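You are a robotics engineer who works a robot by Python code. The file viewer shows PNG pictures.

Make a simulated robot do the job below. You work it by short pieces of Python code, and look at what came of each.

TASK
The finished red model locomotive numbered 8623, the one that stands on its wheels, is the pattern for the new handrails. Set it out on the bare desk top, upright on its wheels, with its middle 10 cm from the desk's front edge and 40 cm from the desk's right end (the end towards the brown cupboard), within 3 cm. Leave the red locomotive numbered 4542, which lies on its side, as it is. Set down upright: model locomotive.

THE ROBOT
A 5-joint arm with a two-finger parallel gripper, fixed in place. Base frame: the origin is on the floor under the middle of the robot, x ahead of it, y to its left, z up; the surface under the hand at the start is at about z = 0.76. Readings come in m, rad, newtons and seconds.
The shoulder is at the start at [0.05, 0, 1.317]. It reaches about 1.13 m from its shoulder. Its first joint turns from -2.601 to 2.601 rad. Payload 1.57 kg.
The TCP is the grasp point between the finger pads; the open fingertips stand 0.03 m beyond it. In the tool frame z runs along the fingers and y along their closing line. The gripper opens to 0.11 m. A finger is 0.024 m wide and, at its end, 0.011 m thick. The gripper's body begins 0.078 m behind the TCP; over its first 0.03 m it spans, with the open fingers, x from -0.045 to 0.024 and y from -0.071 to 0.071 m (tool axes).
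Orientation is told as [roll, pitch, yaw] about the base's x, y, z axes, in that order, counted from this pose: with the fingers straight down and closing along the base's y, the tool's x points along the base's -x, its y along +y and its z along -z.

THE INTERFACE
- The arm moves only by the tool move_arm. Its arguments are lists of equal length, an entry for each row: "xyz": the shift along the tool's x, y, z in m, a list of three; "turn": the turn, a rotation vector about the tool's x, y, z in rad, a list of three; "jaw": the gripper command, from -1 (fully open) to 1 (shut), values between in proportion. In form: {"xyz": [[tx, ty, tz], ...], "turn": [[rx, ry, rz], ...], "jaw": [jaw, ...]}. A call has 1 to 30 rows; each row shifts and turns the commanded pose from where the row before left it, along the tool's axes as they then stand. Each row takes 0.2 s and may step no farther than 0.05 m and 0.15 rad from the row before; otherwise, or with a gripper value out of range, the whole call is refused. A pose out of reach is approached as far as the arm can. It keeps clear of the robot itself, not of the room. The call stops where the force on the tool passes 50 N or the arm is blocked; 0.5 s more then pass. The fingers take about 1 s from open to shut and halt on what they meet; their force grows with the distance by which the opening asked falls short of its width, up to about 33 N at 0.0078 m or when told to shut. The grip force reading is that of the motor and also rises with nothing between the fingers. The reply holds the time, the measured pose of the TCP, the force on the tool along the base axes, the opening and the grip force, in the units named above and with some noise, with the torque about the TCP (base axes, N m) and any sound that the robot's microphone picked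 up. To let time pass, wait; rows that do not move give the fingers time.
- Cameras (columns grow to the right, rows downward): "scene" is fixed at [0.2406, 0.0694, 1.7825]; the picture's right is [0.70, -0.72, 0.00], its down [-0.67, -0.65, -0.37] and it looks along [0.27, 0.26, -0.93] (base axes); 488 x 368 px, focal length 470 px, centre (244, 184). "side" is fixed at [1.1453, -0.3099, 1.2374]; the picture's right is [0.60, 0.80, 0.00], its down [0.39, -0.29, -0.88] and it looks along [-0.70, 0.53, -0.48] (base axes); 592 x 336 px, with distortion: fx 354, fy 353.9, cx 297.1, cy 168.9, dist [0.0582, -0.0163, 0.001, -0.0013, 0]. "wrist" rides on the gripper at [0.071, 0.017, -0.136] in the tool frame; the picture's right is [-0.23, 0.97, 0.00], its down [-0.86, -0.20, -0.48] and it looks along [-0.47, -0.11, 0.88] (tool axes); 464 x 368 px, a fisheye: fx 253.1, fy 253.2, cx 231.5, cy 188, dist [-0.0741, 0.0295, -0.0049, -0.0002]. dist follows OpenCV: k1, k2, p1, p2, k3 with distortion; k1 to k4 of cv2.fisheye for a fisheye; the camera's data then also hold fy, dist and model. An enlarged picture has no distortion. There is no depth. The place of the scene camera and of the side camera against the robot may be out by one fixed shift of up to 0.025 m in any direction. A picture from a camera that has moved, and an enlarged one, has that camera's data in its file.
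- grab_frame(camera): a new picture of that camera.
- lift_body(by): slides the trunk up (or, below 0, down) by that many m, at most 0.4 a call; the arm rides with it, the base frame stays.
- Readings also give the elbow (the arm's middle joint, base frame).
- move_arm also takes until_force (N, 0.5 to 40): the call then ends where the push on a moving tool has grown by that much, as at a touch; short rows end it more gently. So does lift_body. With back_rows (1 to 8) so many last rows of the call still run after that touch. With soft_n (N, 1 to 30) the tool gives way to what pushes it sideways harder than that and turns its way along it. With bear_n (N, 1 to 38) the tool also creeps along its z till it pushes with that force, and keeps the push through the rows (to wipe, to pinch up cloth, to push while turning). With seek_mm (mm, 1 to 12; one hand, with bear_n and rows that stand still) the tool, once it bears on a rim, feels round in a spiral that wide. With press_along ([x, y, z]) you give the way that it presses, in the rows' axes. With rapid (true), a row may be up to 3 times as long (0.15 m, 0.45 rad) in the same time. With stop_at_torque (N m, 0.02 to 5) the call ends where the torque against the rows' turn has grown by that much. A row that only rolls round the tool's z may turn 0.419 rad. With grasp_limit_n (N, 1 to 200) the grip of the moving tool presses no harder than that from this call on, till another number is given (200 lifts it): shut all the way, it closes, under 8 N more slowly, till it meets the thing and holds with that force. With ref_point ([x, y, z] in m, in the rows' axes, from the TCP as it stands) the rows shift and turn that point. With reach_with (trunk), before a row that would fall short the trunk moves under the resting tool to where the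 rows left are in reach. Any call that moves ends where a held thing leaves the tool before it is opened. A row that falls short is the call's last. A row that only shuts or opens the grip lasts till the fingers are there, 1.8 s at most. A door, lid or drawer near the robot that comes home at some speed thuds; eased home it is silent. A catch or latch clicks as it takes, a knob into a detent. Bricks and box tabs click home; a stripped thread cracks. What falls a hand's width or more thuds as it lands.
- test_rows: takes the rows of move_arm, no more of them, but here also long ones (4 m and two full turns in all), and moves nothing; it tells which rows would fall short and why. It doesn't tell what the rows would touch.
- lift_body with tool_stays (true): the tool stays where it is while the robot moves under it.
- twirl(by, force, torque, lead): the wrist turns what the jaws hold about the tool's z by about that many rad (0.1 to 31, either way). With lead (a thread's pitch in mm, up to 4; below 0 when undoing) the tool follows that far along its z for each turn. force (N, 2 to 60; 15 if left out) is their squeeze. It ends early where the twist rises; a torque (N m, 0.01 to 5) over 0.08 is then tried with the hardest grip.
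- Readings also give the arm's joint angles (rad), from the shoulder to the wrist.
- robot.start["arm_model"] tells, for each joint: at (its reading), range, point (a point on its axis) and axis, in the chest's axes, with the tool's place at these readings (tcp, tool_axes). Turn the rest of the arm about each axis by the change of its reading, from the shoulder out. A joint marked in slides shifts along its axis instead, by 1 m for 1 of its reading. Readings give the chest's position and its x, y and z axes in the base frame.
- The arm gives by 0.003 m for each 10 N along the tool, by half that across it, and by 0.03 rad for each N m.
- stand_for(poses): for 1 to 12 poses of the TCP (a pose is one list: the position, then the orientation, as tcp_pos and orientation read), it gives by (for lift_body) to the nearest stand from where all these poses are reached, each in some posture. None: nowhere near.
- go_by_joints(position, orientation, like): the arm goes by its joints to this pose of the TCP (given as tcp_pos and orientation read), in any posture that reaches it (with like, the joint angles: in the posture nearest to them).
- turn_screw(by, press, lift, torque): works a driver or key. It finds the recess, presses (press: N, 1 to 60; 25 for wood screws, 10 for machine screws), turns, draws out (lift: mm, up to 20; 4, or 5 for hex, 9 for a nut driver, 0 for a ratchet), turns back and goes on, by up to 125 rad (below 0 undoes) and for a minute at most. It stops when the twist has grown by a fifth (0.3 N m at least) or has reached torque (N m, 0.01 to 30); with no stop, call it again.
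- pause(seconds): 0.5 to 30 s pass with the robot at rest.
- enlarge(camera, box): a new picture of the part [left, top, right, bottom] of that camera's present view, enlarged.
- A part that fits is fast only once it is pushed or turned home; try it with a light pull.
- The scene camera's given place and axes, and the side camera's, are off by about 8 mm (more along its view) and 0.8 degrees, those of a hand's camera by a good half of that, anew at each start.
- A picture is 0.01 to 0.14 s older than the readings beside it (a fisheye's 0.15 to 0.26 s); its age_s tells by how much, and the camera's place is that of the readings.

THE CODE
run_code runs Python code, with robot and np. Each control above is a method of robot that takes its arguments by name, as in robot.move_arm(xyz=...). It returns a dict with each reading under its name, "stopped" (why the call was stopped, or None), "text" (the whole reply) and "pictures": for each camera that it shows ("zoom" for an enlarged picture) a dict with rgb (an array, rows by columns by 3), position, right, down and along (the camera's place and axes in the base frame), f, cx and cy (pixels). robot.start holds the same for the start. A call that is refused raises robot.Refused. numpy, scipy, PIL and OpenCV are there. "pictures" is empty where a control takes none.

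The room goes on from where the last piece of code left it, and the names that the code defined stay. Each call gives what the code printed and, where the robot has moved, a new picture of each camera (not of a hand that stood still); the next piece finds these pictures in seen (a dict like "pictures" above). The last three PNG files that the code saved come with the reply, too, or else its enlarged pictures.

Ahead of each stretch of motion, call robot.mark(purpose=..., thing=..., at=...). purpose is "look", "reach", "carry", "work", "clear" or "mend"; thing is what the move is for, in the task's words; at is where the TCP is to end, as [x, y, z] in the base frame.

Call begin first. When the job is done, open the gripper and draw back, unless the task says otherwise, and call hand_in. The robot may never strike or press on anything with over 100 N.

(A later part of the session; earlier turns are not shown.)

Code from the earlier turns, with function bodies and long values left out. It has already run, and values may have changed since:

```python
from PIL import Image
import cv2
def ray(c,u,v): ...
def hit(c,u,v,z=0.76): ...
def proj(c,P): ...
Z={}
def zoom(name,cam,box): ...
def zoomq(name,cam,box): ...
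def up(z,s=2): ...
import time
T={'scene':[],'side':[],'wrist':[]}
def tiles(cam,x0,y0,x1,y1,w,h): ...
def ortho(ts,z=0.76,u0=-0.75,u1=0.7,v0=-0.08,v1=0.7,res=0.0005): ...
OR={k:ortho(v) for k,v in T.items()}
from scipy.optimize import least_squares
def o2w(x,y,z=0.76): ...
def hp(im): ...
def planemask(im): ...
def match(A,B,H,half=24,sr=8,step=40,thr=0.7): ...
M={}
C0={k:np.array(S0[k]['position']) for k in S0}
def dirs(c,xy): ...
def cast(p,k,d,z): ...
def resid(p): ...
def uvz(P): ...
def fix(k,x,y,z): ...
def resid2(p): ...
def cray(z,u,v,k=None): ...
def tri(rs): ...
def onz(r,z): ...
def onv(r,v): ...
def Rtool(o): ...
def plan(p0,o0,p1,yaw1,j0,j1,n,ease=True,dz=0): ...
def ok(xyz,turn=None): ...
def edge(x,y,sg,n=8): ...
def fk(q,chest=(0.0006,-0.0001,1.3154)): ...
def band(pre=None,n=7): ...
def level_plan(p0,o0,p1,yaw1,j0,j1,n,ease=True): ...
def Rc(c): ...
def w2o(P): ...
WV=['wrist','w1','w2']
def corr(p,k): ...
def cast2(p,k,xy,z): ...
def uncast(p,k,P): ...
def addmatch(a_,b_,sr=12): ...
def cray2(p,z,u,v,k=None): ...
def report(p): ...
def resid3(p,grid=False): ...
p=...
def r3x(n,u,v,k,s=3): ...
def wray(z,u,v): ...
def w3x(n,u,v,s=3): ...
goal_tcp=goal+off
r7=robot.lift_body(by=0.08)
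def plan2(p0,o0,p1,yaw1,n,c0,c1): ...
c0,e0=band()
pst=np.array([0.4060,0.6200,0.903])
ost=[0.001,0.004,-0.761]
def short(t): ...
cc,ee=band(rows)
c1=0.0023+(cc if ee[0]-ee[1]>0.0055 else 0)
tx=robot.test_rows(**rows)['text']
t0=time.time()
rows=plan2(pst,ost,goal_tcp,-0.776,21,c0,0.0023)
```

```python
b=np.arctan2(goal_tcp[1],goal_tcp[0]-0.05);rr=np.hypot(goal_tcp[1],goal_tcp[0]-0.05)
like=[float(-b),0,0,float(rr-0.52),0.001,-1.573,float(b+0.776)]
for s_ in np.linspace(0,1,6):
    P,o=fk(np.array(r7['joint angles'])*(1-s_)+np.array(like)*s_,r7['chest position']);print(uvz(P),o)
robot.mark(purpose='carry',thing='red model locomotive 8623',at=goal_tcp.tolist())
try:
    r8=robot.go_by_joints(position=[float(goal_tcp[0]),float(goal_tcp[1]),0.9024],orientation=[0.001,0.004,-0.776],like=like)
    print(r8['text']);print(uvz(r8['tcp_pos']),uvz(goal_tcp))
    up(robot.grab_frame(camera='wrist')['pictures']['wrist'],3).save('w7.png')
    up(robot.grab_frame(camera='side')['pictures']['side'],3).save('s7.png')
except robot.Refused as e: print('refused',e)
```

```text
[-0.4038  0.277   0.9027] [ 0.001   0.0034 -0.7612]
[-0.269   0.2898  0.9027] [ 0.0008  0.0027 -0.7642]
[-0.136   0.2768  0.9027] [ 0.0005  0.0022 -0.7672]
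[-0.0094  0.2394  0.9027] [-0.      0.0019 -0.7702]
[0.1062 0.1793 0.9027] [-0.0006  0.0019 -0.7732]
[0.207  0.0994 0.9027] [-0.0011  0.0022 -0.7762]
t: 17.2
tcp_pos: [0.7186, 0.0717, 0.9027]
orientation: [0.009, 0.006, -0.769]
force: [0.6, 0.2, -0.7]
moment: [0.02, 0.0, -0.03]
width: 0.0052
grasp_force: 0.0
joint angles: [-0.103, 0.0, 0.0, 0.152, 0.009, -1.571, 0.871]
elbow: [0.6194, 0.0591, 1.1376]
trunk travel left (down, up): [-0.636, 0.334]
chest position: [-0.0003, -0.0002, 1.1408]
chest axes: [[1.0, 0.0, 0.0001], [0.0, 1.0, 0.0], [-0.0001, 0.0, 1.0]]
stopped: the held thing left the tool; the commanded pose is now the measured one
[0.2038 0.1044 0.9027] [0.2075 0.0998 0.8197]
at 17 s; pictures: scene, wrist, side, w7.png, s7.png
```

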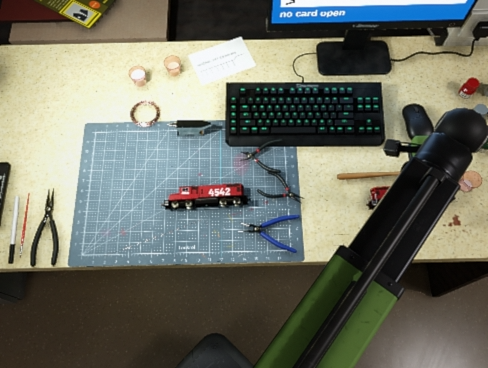

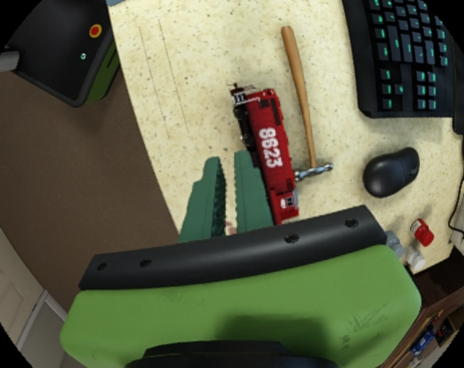

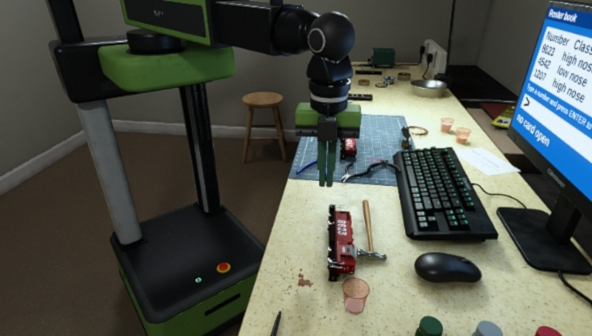

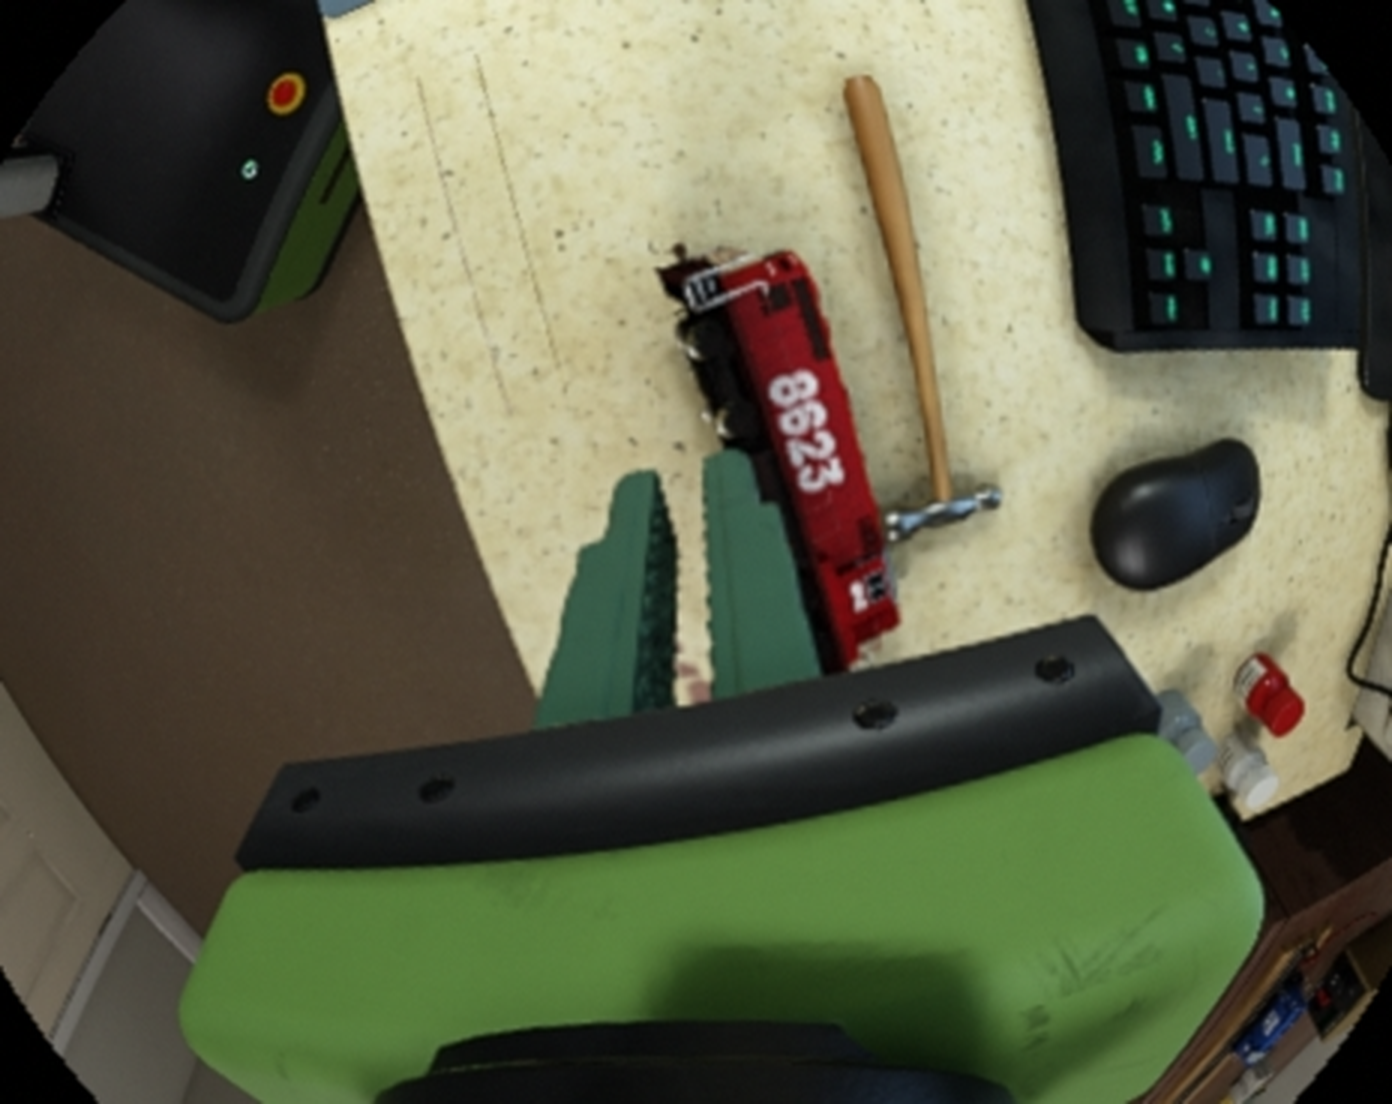

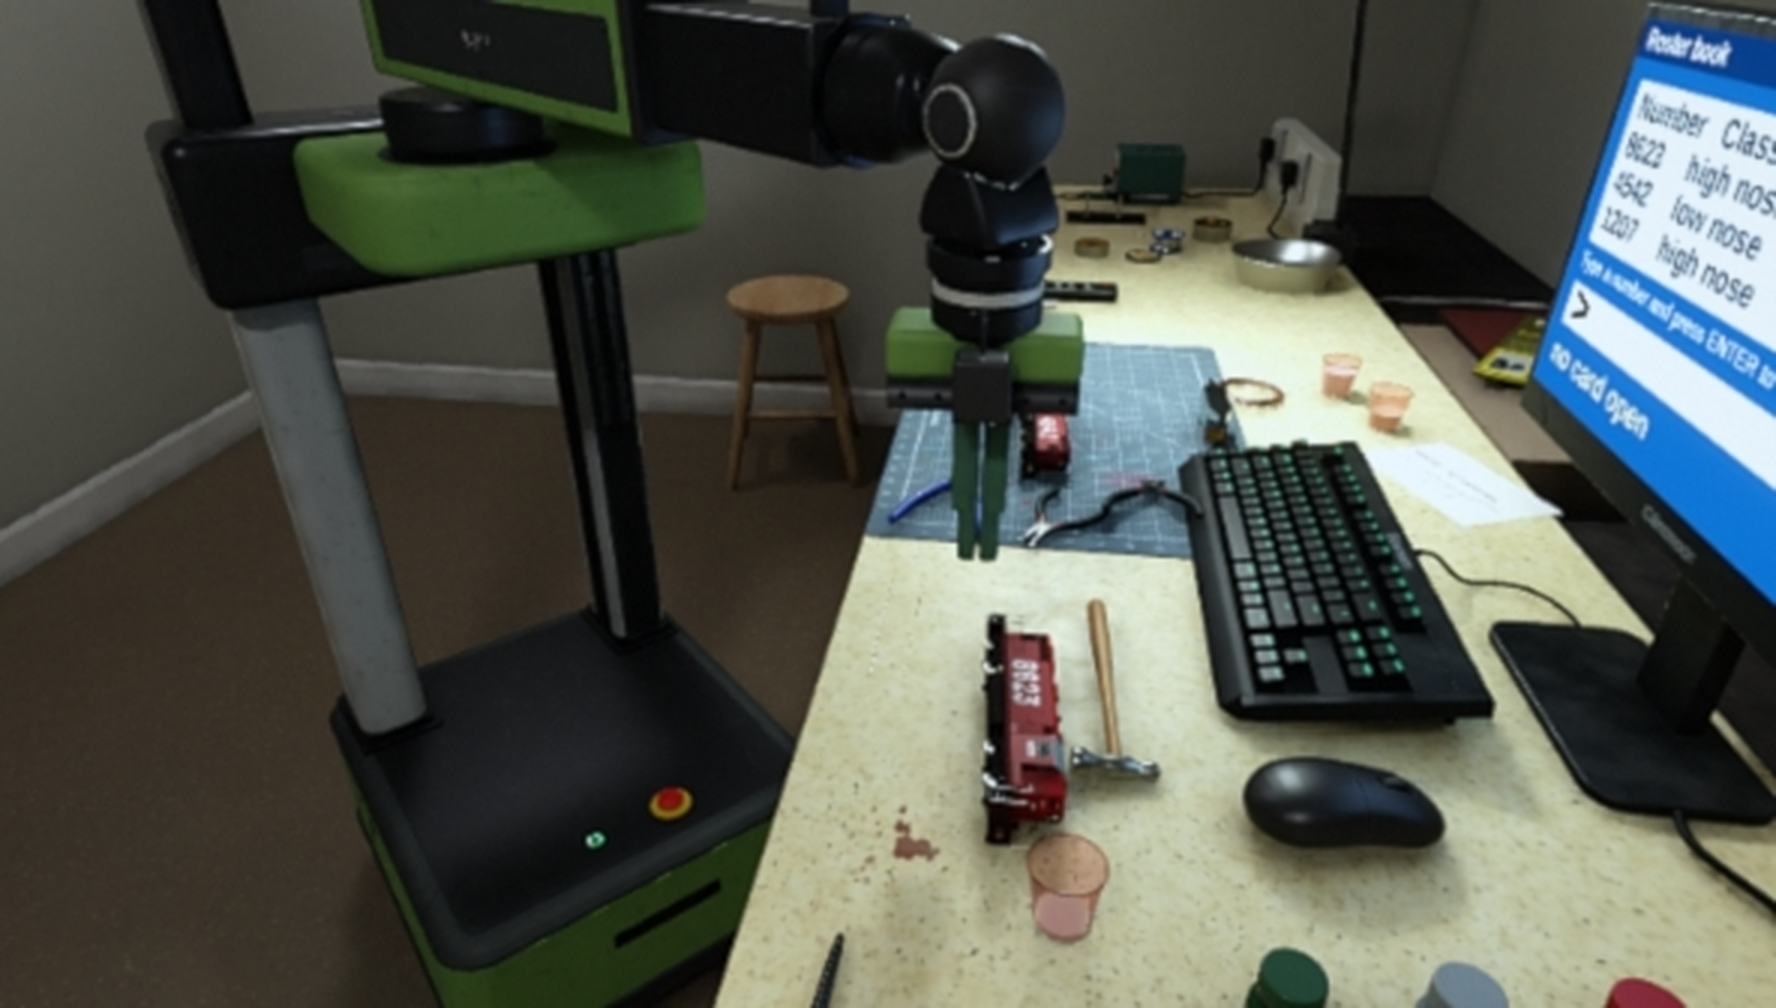

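```python
up(zoomq('d1','wrist',[215,70,305,160]),3).save('d1.png')
up(zoomq('d2','wrist',[235,140,325,230]),3).save('d2.png')
up(zoomq('d3','side',[300,198,400,288]),3).save('d3.png')
```

```text
at 17 s; pictures: d1.png, d2.png, d3.png
```

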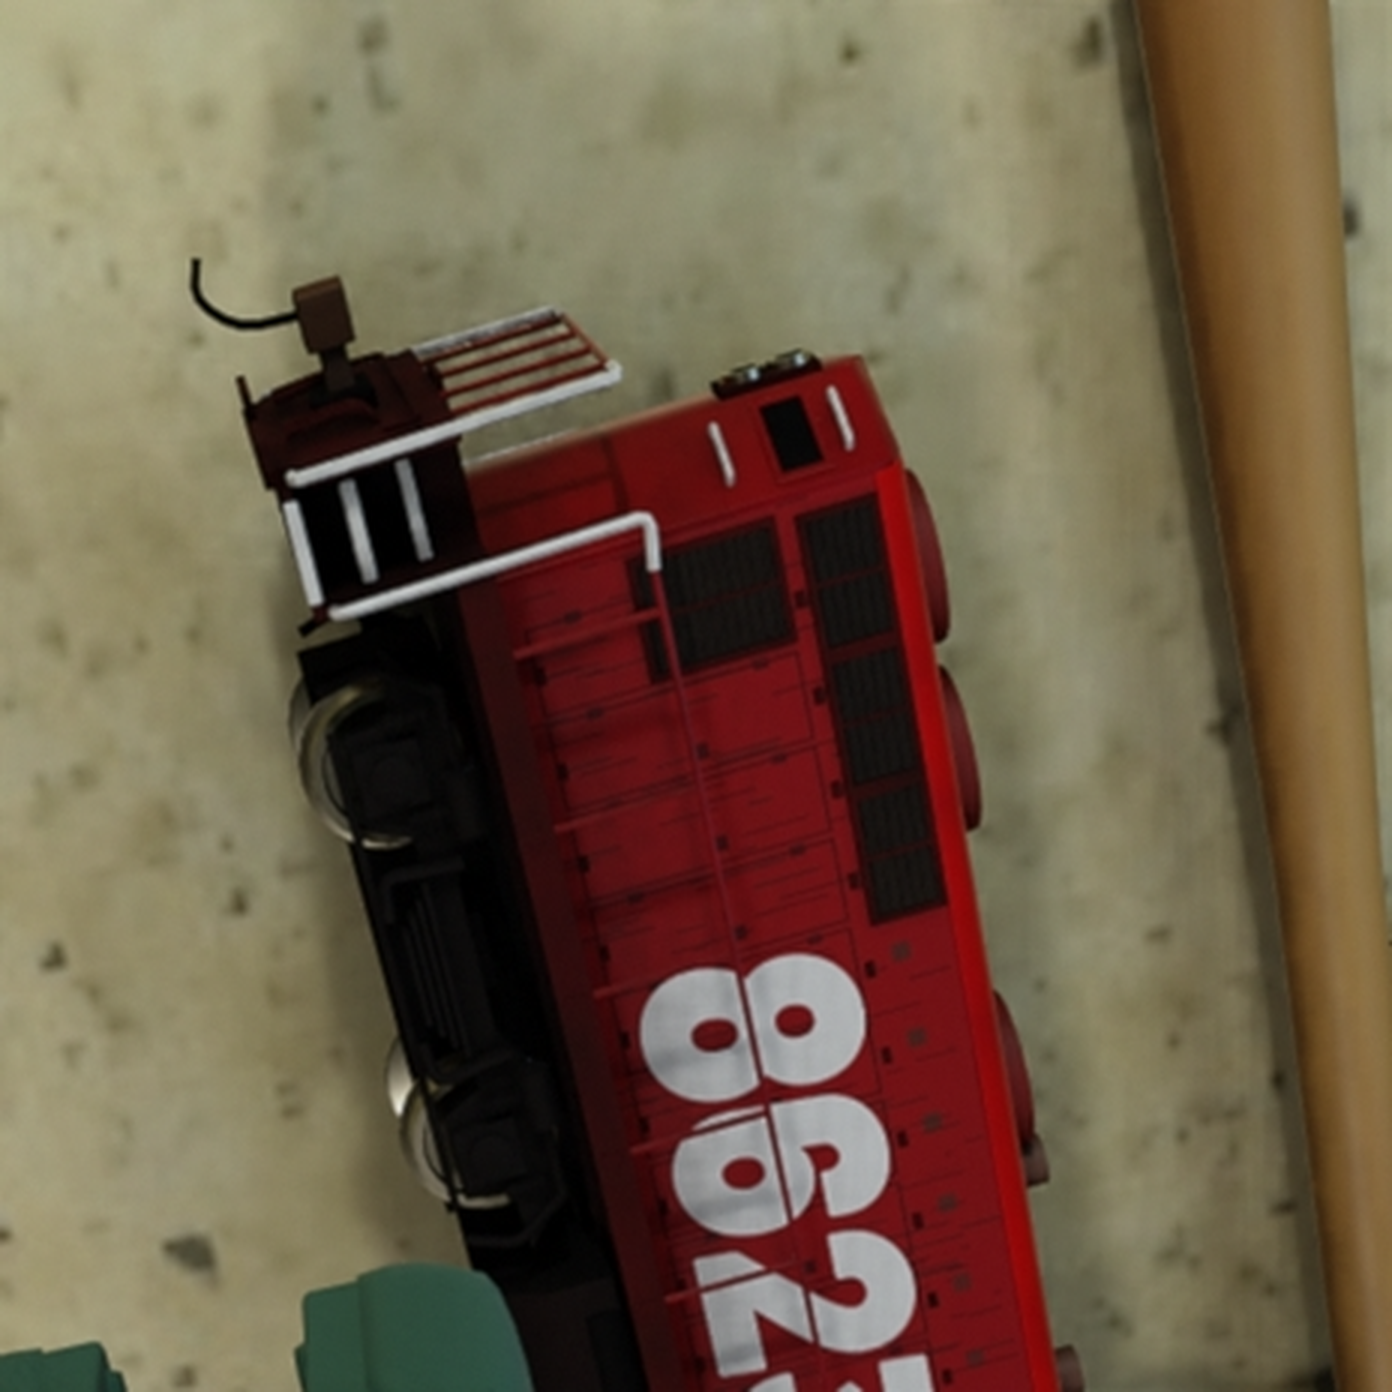

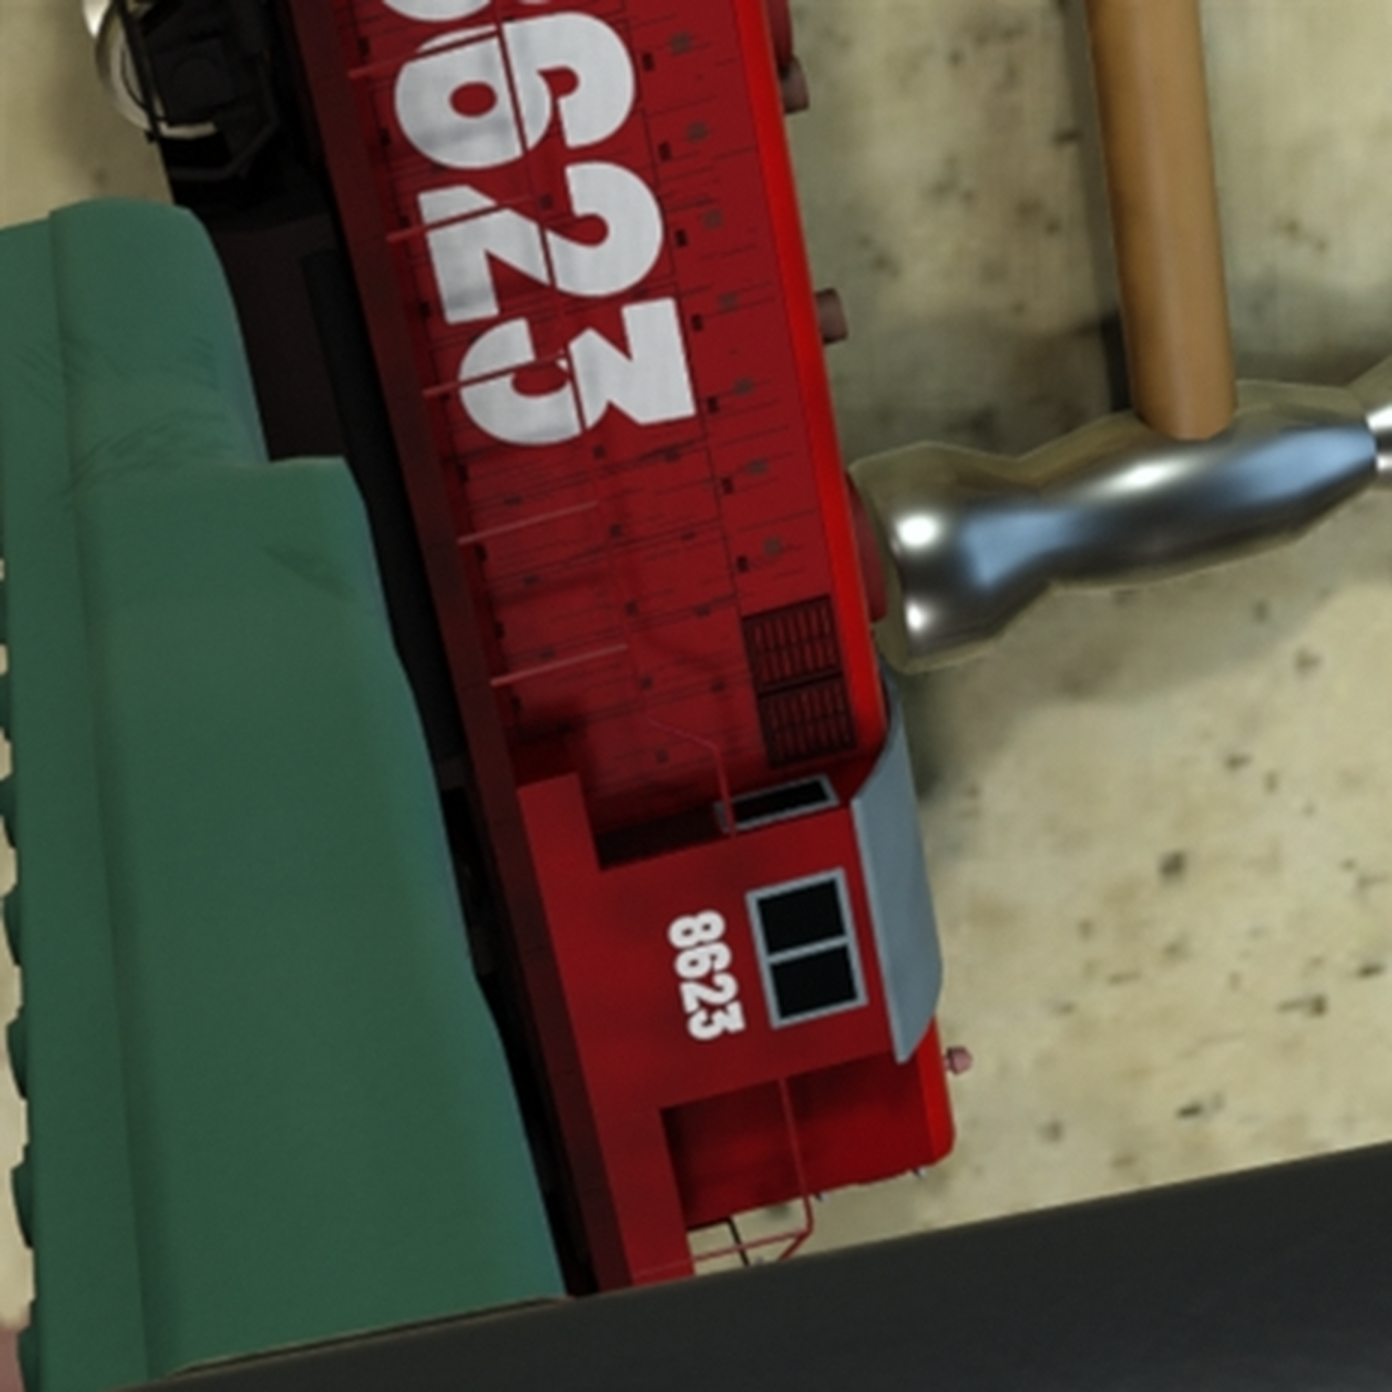

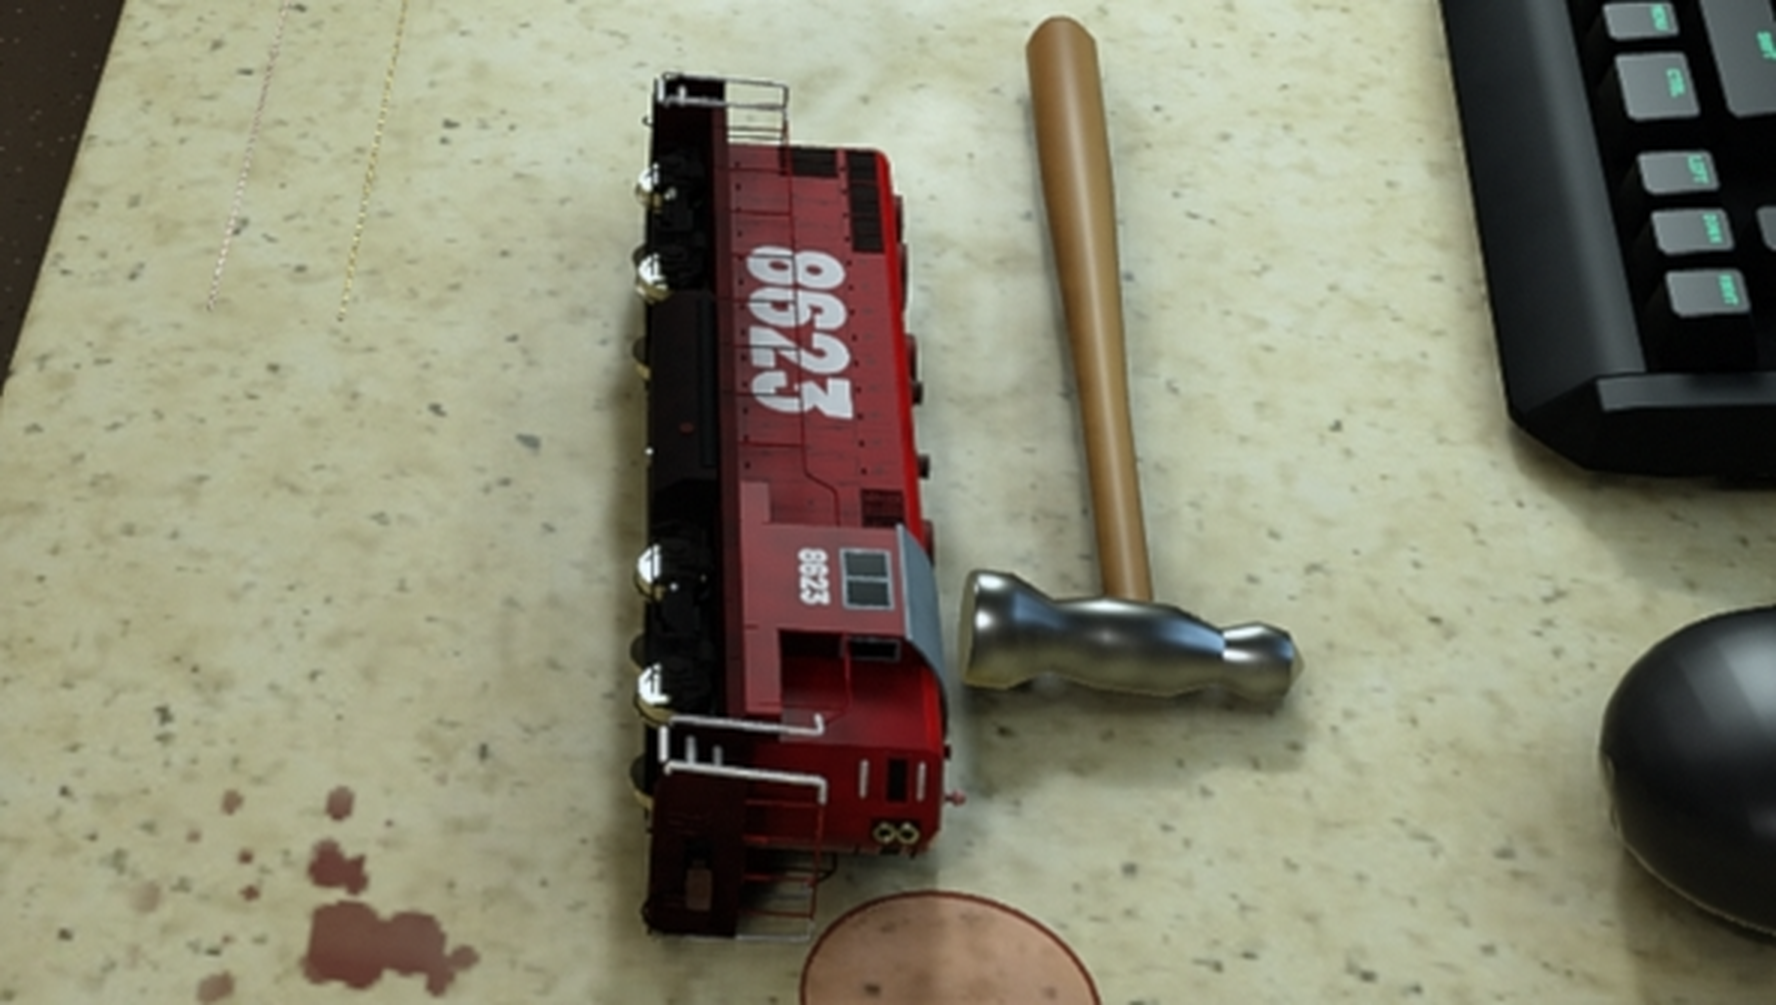

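```python
T8=tiles('wrist',100,0,400,200,100,100);T['w8']=T8;OR['w8']=ortho(T8);C0['w8']=np.array(T8[0]['position']);WV.append('w8');p=np.r_[p,np.zeros(6)]
addmatch('scene','w8');addmatch('side','w8')
s=least_squares(resid3,p,x_scale=0.001,args=(True,));p=s.x;report(p);zd=p[18]
def q3(n,u,v): return r3x(n,u,v,'side' if Z[n]['cam']=='side' else 'w8')
FF={'cab roof rear-up':[('d2',852,803),('d3',898,525)],'cab roof front-up':[('d2',900,1061),('d3',908,638)],'beacon':[('d2',965,1059),('d3',959,798)],
 'stack top':[('d2',842,313),('d3',929,465)],'stack2':[('d2',803,84),('d3',922,392)],'rear rail corner':[('d1',648,517),('d3',785,106)],'rear step rail low':[('d1',336,613),('d3',666,98)],
 'rear step rail low2':[('d1',294,477),('d3',667,74)],'window':[('d2',748,893),('d3',841,548)],'window2':[('d2',866,1004),('d3',893,609)],'batt':[('d2',578,772),('d3',769,483)],'wheel2 low':[('d1',401,1135),('d3',636,272)],'wheel1 low':[('d1',300,765),('d3',637,186)],
 '3top':[('d2',695,415),('d3',852,418)],'grille':[('d1',945,903),('d3',885,252)]}
PF={}
for n,l in FF.items():
    P,e=tri([q3(*a) for a in l]);PF[n]=P;print(n,uvz(P)-[0,0,zd],np.array(e))
print('hammer face',uvz(onz(q3('d3',962,625),zd+0.009)),'tcp',uvz(r8['tcp_pos']))
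z=zoomq('d4','side',[318,215,350,285]);g=(255*(z['rgb']/255.)**0.45).astype(np.uint8);Image.fromarray(g).resize((g.shape[1]*3,g.shape[0]*3),Image.LANCZOS).save('d4.png')
z=zoomq('d5','scene',[160,178,252,216]);g=(255*(z['rgb']/255.)**0.45).astype(np.uint8);Image.fromarray(g).resize((g.shape[1]*3,g.shape[0]*3),Image.LANCZOS).save('d5.png')
up(zoomq('d6','wrist',[395,215,464,290]),2).save('d6.png')
```

```text
scene w8 92 0.0
side w8 38 0.0
[[ 0.0001 -0.0042 -0.0038  0.0005  0.0028  0.0077]
 [ 0.0039 -0.0047 -0.0205  0.0133 -0.0037 -0.0051]
 [ 0.0088 -0.0177 -0.017  -0.0006 -0.0007 -0.0055]] [ 0.7494  0.002   0.0056 -0.0099 -0.0166] [[-0.0002 -0.0002 -0.0009 -0.0006  0.0009 -0.0012]
 [ 0.0024 -0.0052 -0.0006 -0.0014 -0.0016  0.0102]
 [-0.0004 -0.0002  0.0001  0.0004 -0.0005  0.0002]
 [ 0.      0.0003  0.0018 -0.0007 -0.0005 -0.0015]
 [ 0.0005  0.0002 -0.001   0.0004 -0.0005  0.0019]] scale 1.0001576515561186
mid [0.4069 0.6197 0.7623] [-0.4026  0.277   0.7623] yaw -0.7703176684825053 fan z 0.8013653171577025 corner [[ 0.605  -0.006   0.7494]]
cab roof rear-up [0.2834 0.1604 0.0362] [2.3 2.3]
cab roof front-up [0.3095 0.1618 0.0356] [2.2 2.2]
beacon [0.3239 0.1708 0.0169] [2.1 2.1]
stack top [0.2482 0.1671 0.0202] [2.4 2.4]
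stack2 [0.2286 0.1662 0.0203] [2.5 2.5]
rear rail corner [0.1676 0.1403 0.0369] [3. 3.]
rear step rail low [0.1689 0.1173 0.0373] [2.5 2.5]
rear step rail low2 [0.1592 0.1168 0.0361] [2.1 2.1]
window [0.29   0.1512 0.0359] [2.3 2.3]
window2 [0.3031 0.1596 0.0357] [2.3 2.3]
batt [0.2756 0.1393 0.036 ] [2.4 2.4]
wheel2 low [0.2115 0.114  0.0282] [2.2 2.2]
wheel1 low [0.1813 0.1125 0.0254] [2. 2.]
3top [0.2497 0.1532 0.0301] [2.4 2.4]
grille [0.2022 0.1591 0.0305] [2.6 2.6]
hammer face [0.2759 0.1707 0.7584] tcp [0.2038 0.1044 0.9027]
at 17 s; pictures: d4.png, d5.png, d6.png
```

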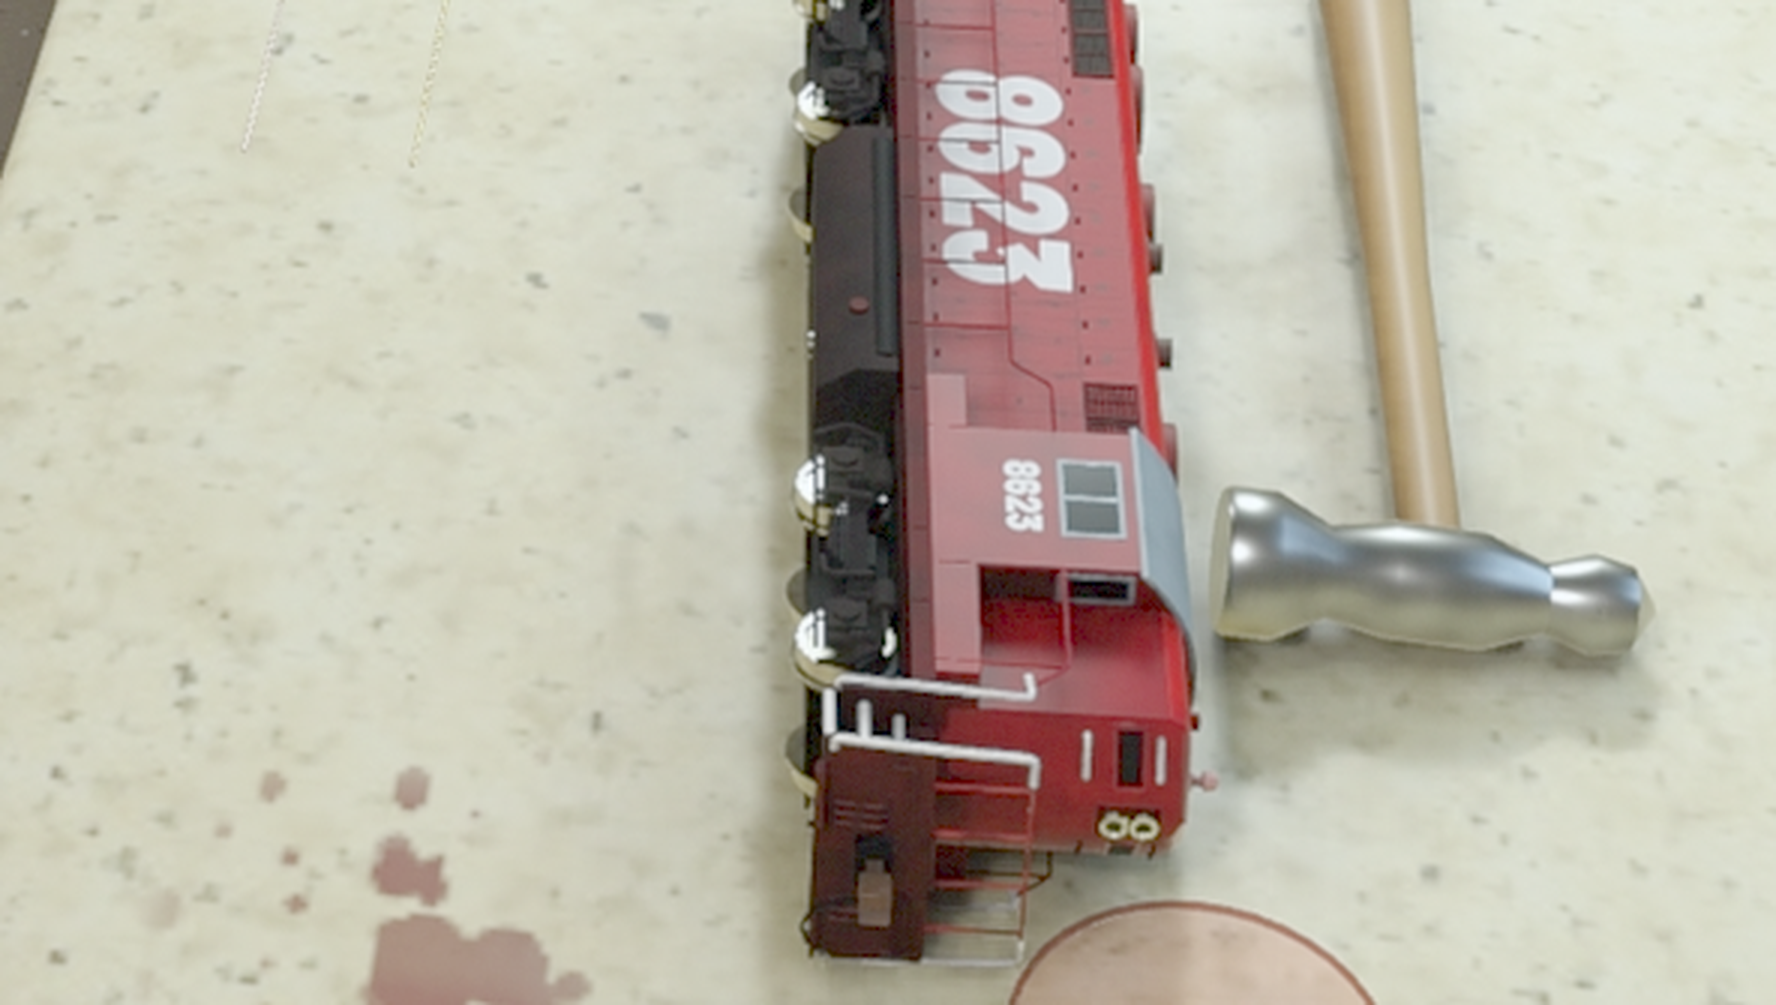

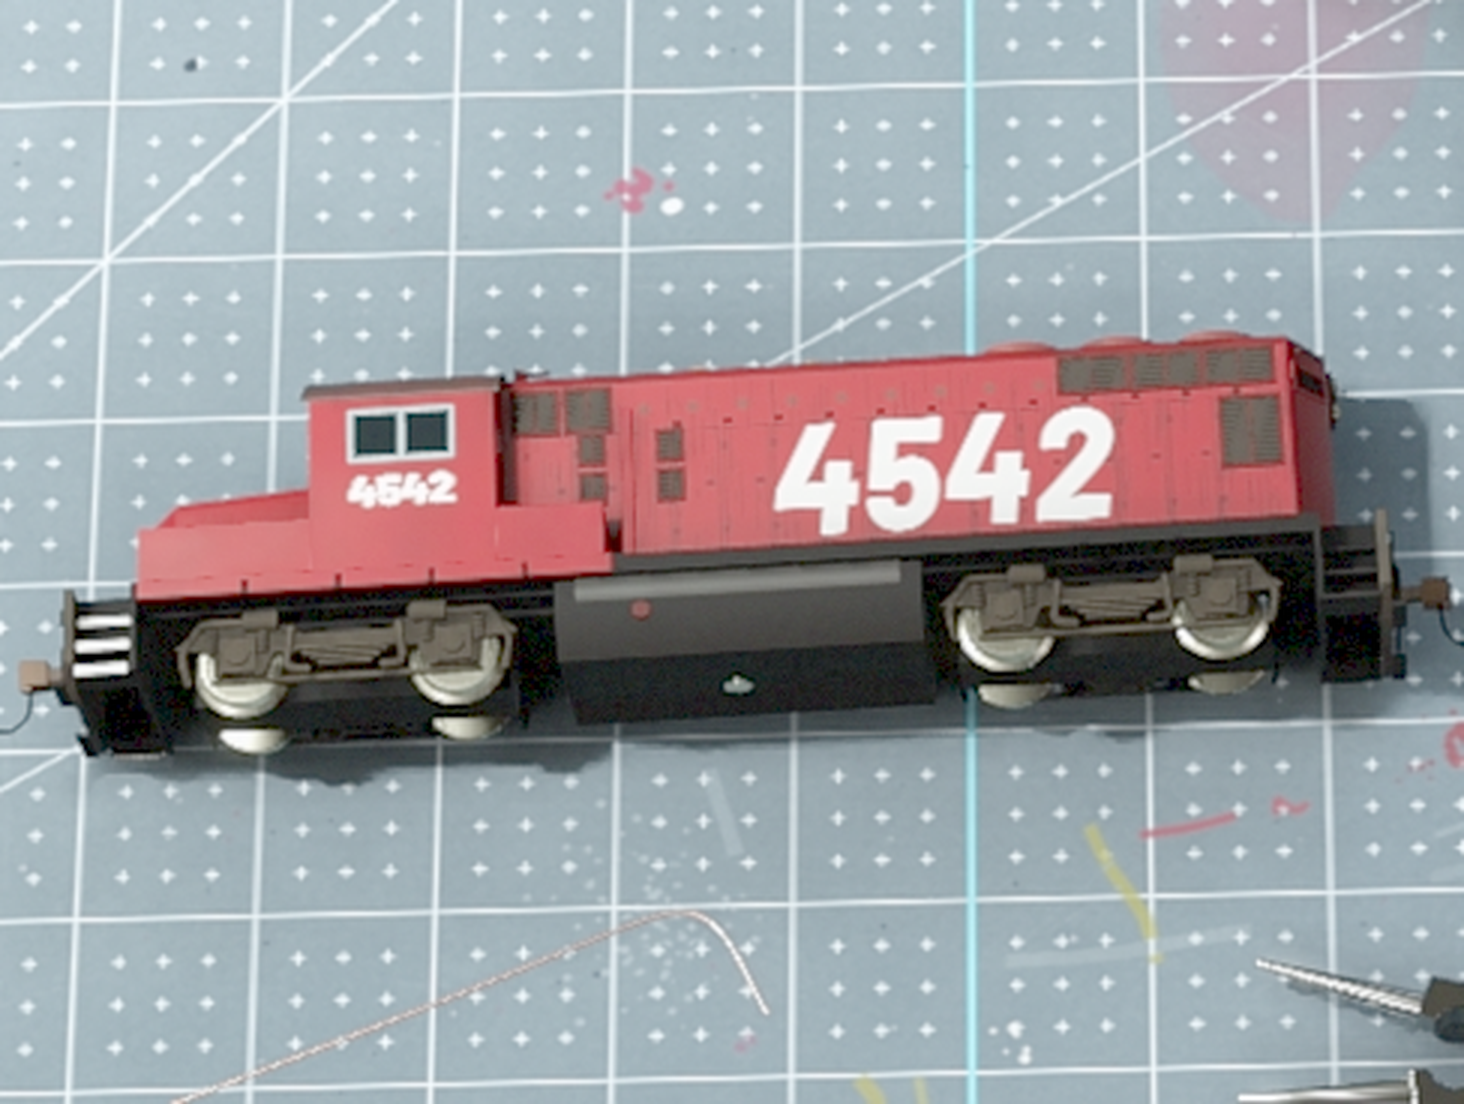

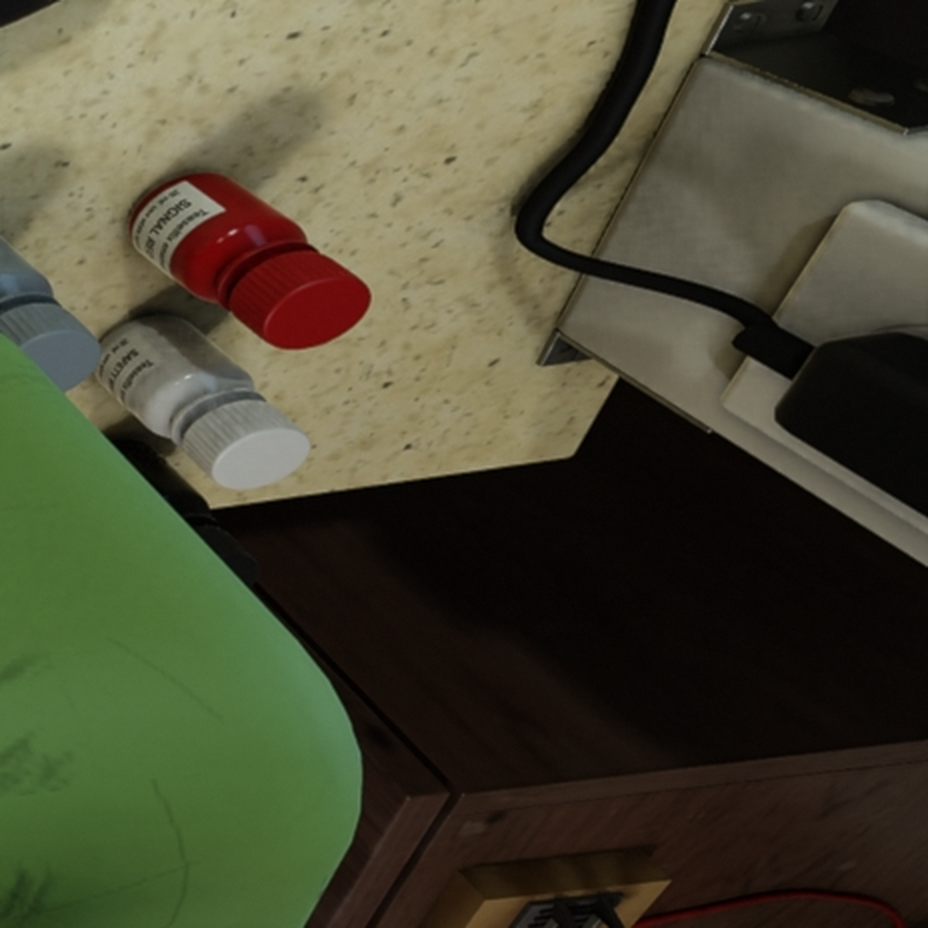

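```python
LOOSE={'w1':8,'w8':8}
def resid3(p,grid=False,rob=True):
    r=[]
    for (a_,b_),m in M.items():
        z=p[18]+p[19]*m[:,4]
        r.append(((cast2(p,a_,m[:,:2],z)-cast2(p,b_,m[:,2:4],z))[:,:2]/0.0004).ravel())
    resid3.med={k:round(float(np.median(np.abs(x)))*0.4,2) for k,x in zip(M,r)}
    a=cast2(p,'wrist',np.array([[377,496],[972,895]])*1.5,p[18]+p[19]);sc=np.linalg.norm(a[0]-a[1])/(0.0254*np.hypot(18,12))
    r=np.concatenate(r)/sc
    r=np.sign(r)*np.sqrt(np.log1p(r*r)) if rob else np.sign(r)*np.sqrt(2*(np.sqrt(1+r*r)-1))
    pv=p[23:].reshape(-1,6)/np.array([LOOSE.get(k,1) for k in WV])[:,None]
    pr=[p[0:3]/0.003,p[3:6]/0.005,(p[6:9]-p[20:23])/0.006,p[9:12]/0.009,(p[12:15]-p[20:23])/0.006,p[15:18]/0.009,[(p[18]-0.757)/0.015],p[20:23]/0.012,(pv[:,:3]/0.001).ravel(),(pv[:,3:]/0.0015).ravel()]
    if grid: pr.append([(sc-1)/0.002])
    resid3.sc=sc
    return np.concatenate([r]+pr)
p=least_squares(resid3,p,x_scale=0.001,args=(True,False)).x
p=least_squares(resid3,p,x_scale=0.001,args=(True,True)).x;report(p);print(resid3.med);zd=p[18]
for n,l in FF.items():
    P,e=tri([q3(*a) for a in l]);PF[n]=P;print(n,uvz(P)-[0,0,zd],np.array(e))
print('hammer face',uvz(onz(q3('d3',962,625),zd+0.009)),'head -U side',uvz(onz(q3('d2',925,443),zd+0.012)))
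print('handle near side',uvz(onz(q3('d2',1110,200),zd+0.008)),uvz(onz(q3('d3',1088,440),zd+0.008)),uvz(onz(q3('d1',1250,750),zd+0.008)))
print('right end',uvz(onz(r3x('d6',230,507,'w8',2),zd)),uvz(onz(r3x('d6',573,457,'w8',2),zd)))
print('roof',uvz(onz(q3('d2',800,200),zd+0.026)),uvz(onz(q3('d1',985,920),zd+0.026)),uvz(onz(q3('d2',952,1120),zd+0.026)))
print(Z['d1']['position'],Z['d2']['position'],T8[0]['position'],fk(r8['joint angles'],r8['chest position']))
```

```text
[[-0.0014 -0.0016 -0.0024  0.0005  0.0053  0.0028]
 [ 0.0082 -0.0086 -0.0207  0.0134 -0.0036  0.0012]
 [ 0.0155 -0.0159 -0.0172 -0.0006 -0.0007  0.0007]] [ 0.7491  0.002   0.0106 -0.0109 -0.0169] [[-0.     -0.0002 -0.0012 -0.0004  0.0009 -0.0005]
 [ 0.0025 -0.0051 -0.001  -0.0011 -0.0016  0.011 ]
 [-0.0003 -0.0001 -0.0001  0.0006 -0.0007  0.001 ]
 [ 0.0001  0.0005  0.0016 -0.0006 -0.0006 -0.0007]
 [ 0.0041  0.0022 -0.0012  0.0007 -0.0006  0.0028]] scale 1.000169533943599
mid [0.4077 0.6168 0.762 ] [-0.3999  0.2755  0.762 ] yaw -0.764068826405833 fan z 0.8011172161194154 corner [[ 0.6093 -0.0012  0.7491]]
{('wrist', 'scene'): 0.05, ('wrist', 'side'): 0.06, ('scene', 'side'): 0.05, ('wrist', 'w1'): 0.04, ('scene', 'w2'): 0.04, ('wrist', 'w2'): 0.06, ('scene', 'w3'): 0.04, ('w2', 'w3'): 0.04, ('scene', 'w8'): 0.04, ('side', 'w8'): 0.07}
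cab roof rear-up [0.2867 0.1632 0.0362] [2.4 2.4]
cab roof front-up [0.3128 0.1648 0.0356] [2.2 2.2]
beacon [0.3272 0.1739 0.0168] [2.1 2.1]
stack top [0.2515 0.1697 0.0202] [2.4 2.4]
stack2 [0.2319 0.1686 0.0203] [2.5 2.5]
rear rail corner [0.1711 0.1424 0.0369] [3. 3.]
rear step rail low [0.1725 0.1194 0.0373] [2.5 2.5]
rear step rail low2 [0.1628 0.1188 0.0361] [2.1 2.1]
window [0.2934 0.1541 0.0359] [2.3 2.3]
window2 [0.3065 0.1625 0.0357] [2.3 2.3]
batt [0.2791 0.1421 0.036 ] [2.4 2.4]
wheel2 low [0.2151 0.1163 0.0282] [2.2 2.2]
wheel1 low [0.1849 0.1147 0.0254] [2. 2.]
3top [0.253  0.1558 0.0301] [2.4 2.4]
grille [0.2055 0.1614 0.0305] [2.6 2.6]
hammer face [0.2792 0.1735 0.7581] head -U side [0.2683 0.1792 0.7611]
handle near side [0.2519 0.197  0.7571] [0.2267 0.1965 0.7571] [0.2048 0.1941 0.7571]
right end [0.611  0.4729 0.7491] [0.6108 0.5993 0.7491]
roof [0.2389 0.169  0.7751] [0.2088 0.1677 0.7751] [0.3269 0.1726 0.7751]
[0.6789 0.1318 1.04  ] [0.6789 0.1318 1.04  ] [0.6789 0.1318 1.04  ] (array([0.718 , 0.071 , 0.9029]), array([ 0.0056,  0.007 , -0.7682]))
at 17 s; pictures: none, as the robot has not moved
```

```python
z=zoomq('d2b','wrist',[235,140,325,230]);print(z['position'],z['along'],z['cx'],z['cy'],z['f'],Z['d2']['along'],Z['d2']['cx'],Z['d2']['cy'])
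g=lambda a:cv2.cvtColor(a['rgb'],cv2.COLOR_RGB2GRAY).astype(np.float32)
print(cv2.phaseCorrelate(g(z),g(Z['d2'])))
z3=zoomq('d3b','side',[300,198,400,288]);print(cv2.phaseCorrelate(g(z3),g(Z['d3'])),z3['rgb'].shape,z3['f'],z3['cx'],z3['cy'])
print('spot',uvz(onz(q3('d1',188,1252),zd)),uvz(onz(q3('d3',528,440),zd)))
print('spot2',uvz(onz(q3('d1',52,958),zd)),uvz(onz(q3('d3',465,360),zd)))
a=ortho([Z['d1'],Z['d2']],u0=0.1,u1=0.4,v0=0.03,v1=0.25);b=ortho(T8,u0=0.1,u1=0.4,v0=0.03,v1=0.25)
c=ortho([Z['d3']],u0=0.07,u1=0.37,v0=0.03,v1=0.25);d=ortho(T['side'],u0=0.07,u1=0.37,v0=0.03,v1=0.25)
Image.fromarray(np.vstack([np.hstack([a[:,:600],b[:,:600]]),np.hstack([c[:,:600],d[:,:600]])])).save('cmp.png')
```

```text
[0.6789 0.1318 1.04  ] [ 0.2572 -0.3949 -0.882 ] -17.2 247.5 1208.5 [ 0.2572 -0.3949 -0.882 ] -17.2 247.5
((-0.005805360325581432, 0.006357072541447906), 0.9648120933108859)
((-0.003515630209108167, 0.0005099127628227507), 0.9933775348310118) (335, 592, 3) 1325.7 98.6 -108.4
spot [0.2305 0.0966 0.7491] [0.2305 0.0966 0.7491]
spot2 [0.2014 0.0911 0.7491] [0.2091 0.083  0.7491]
at 17 s; pictures: cmp.png
```

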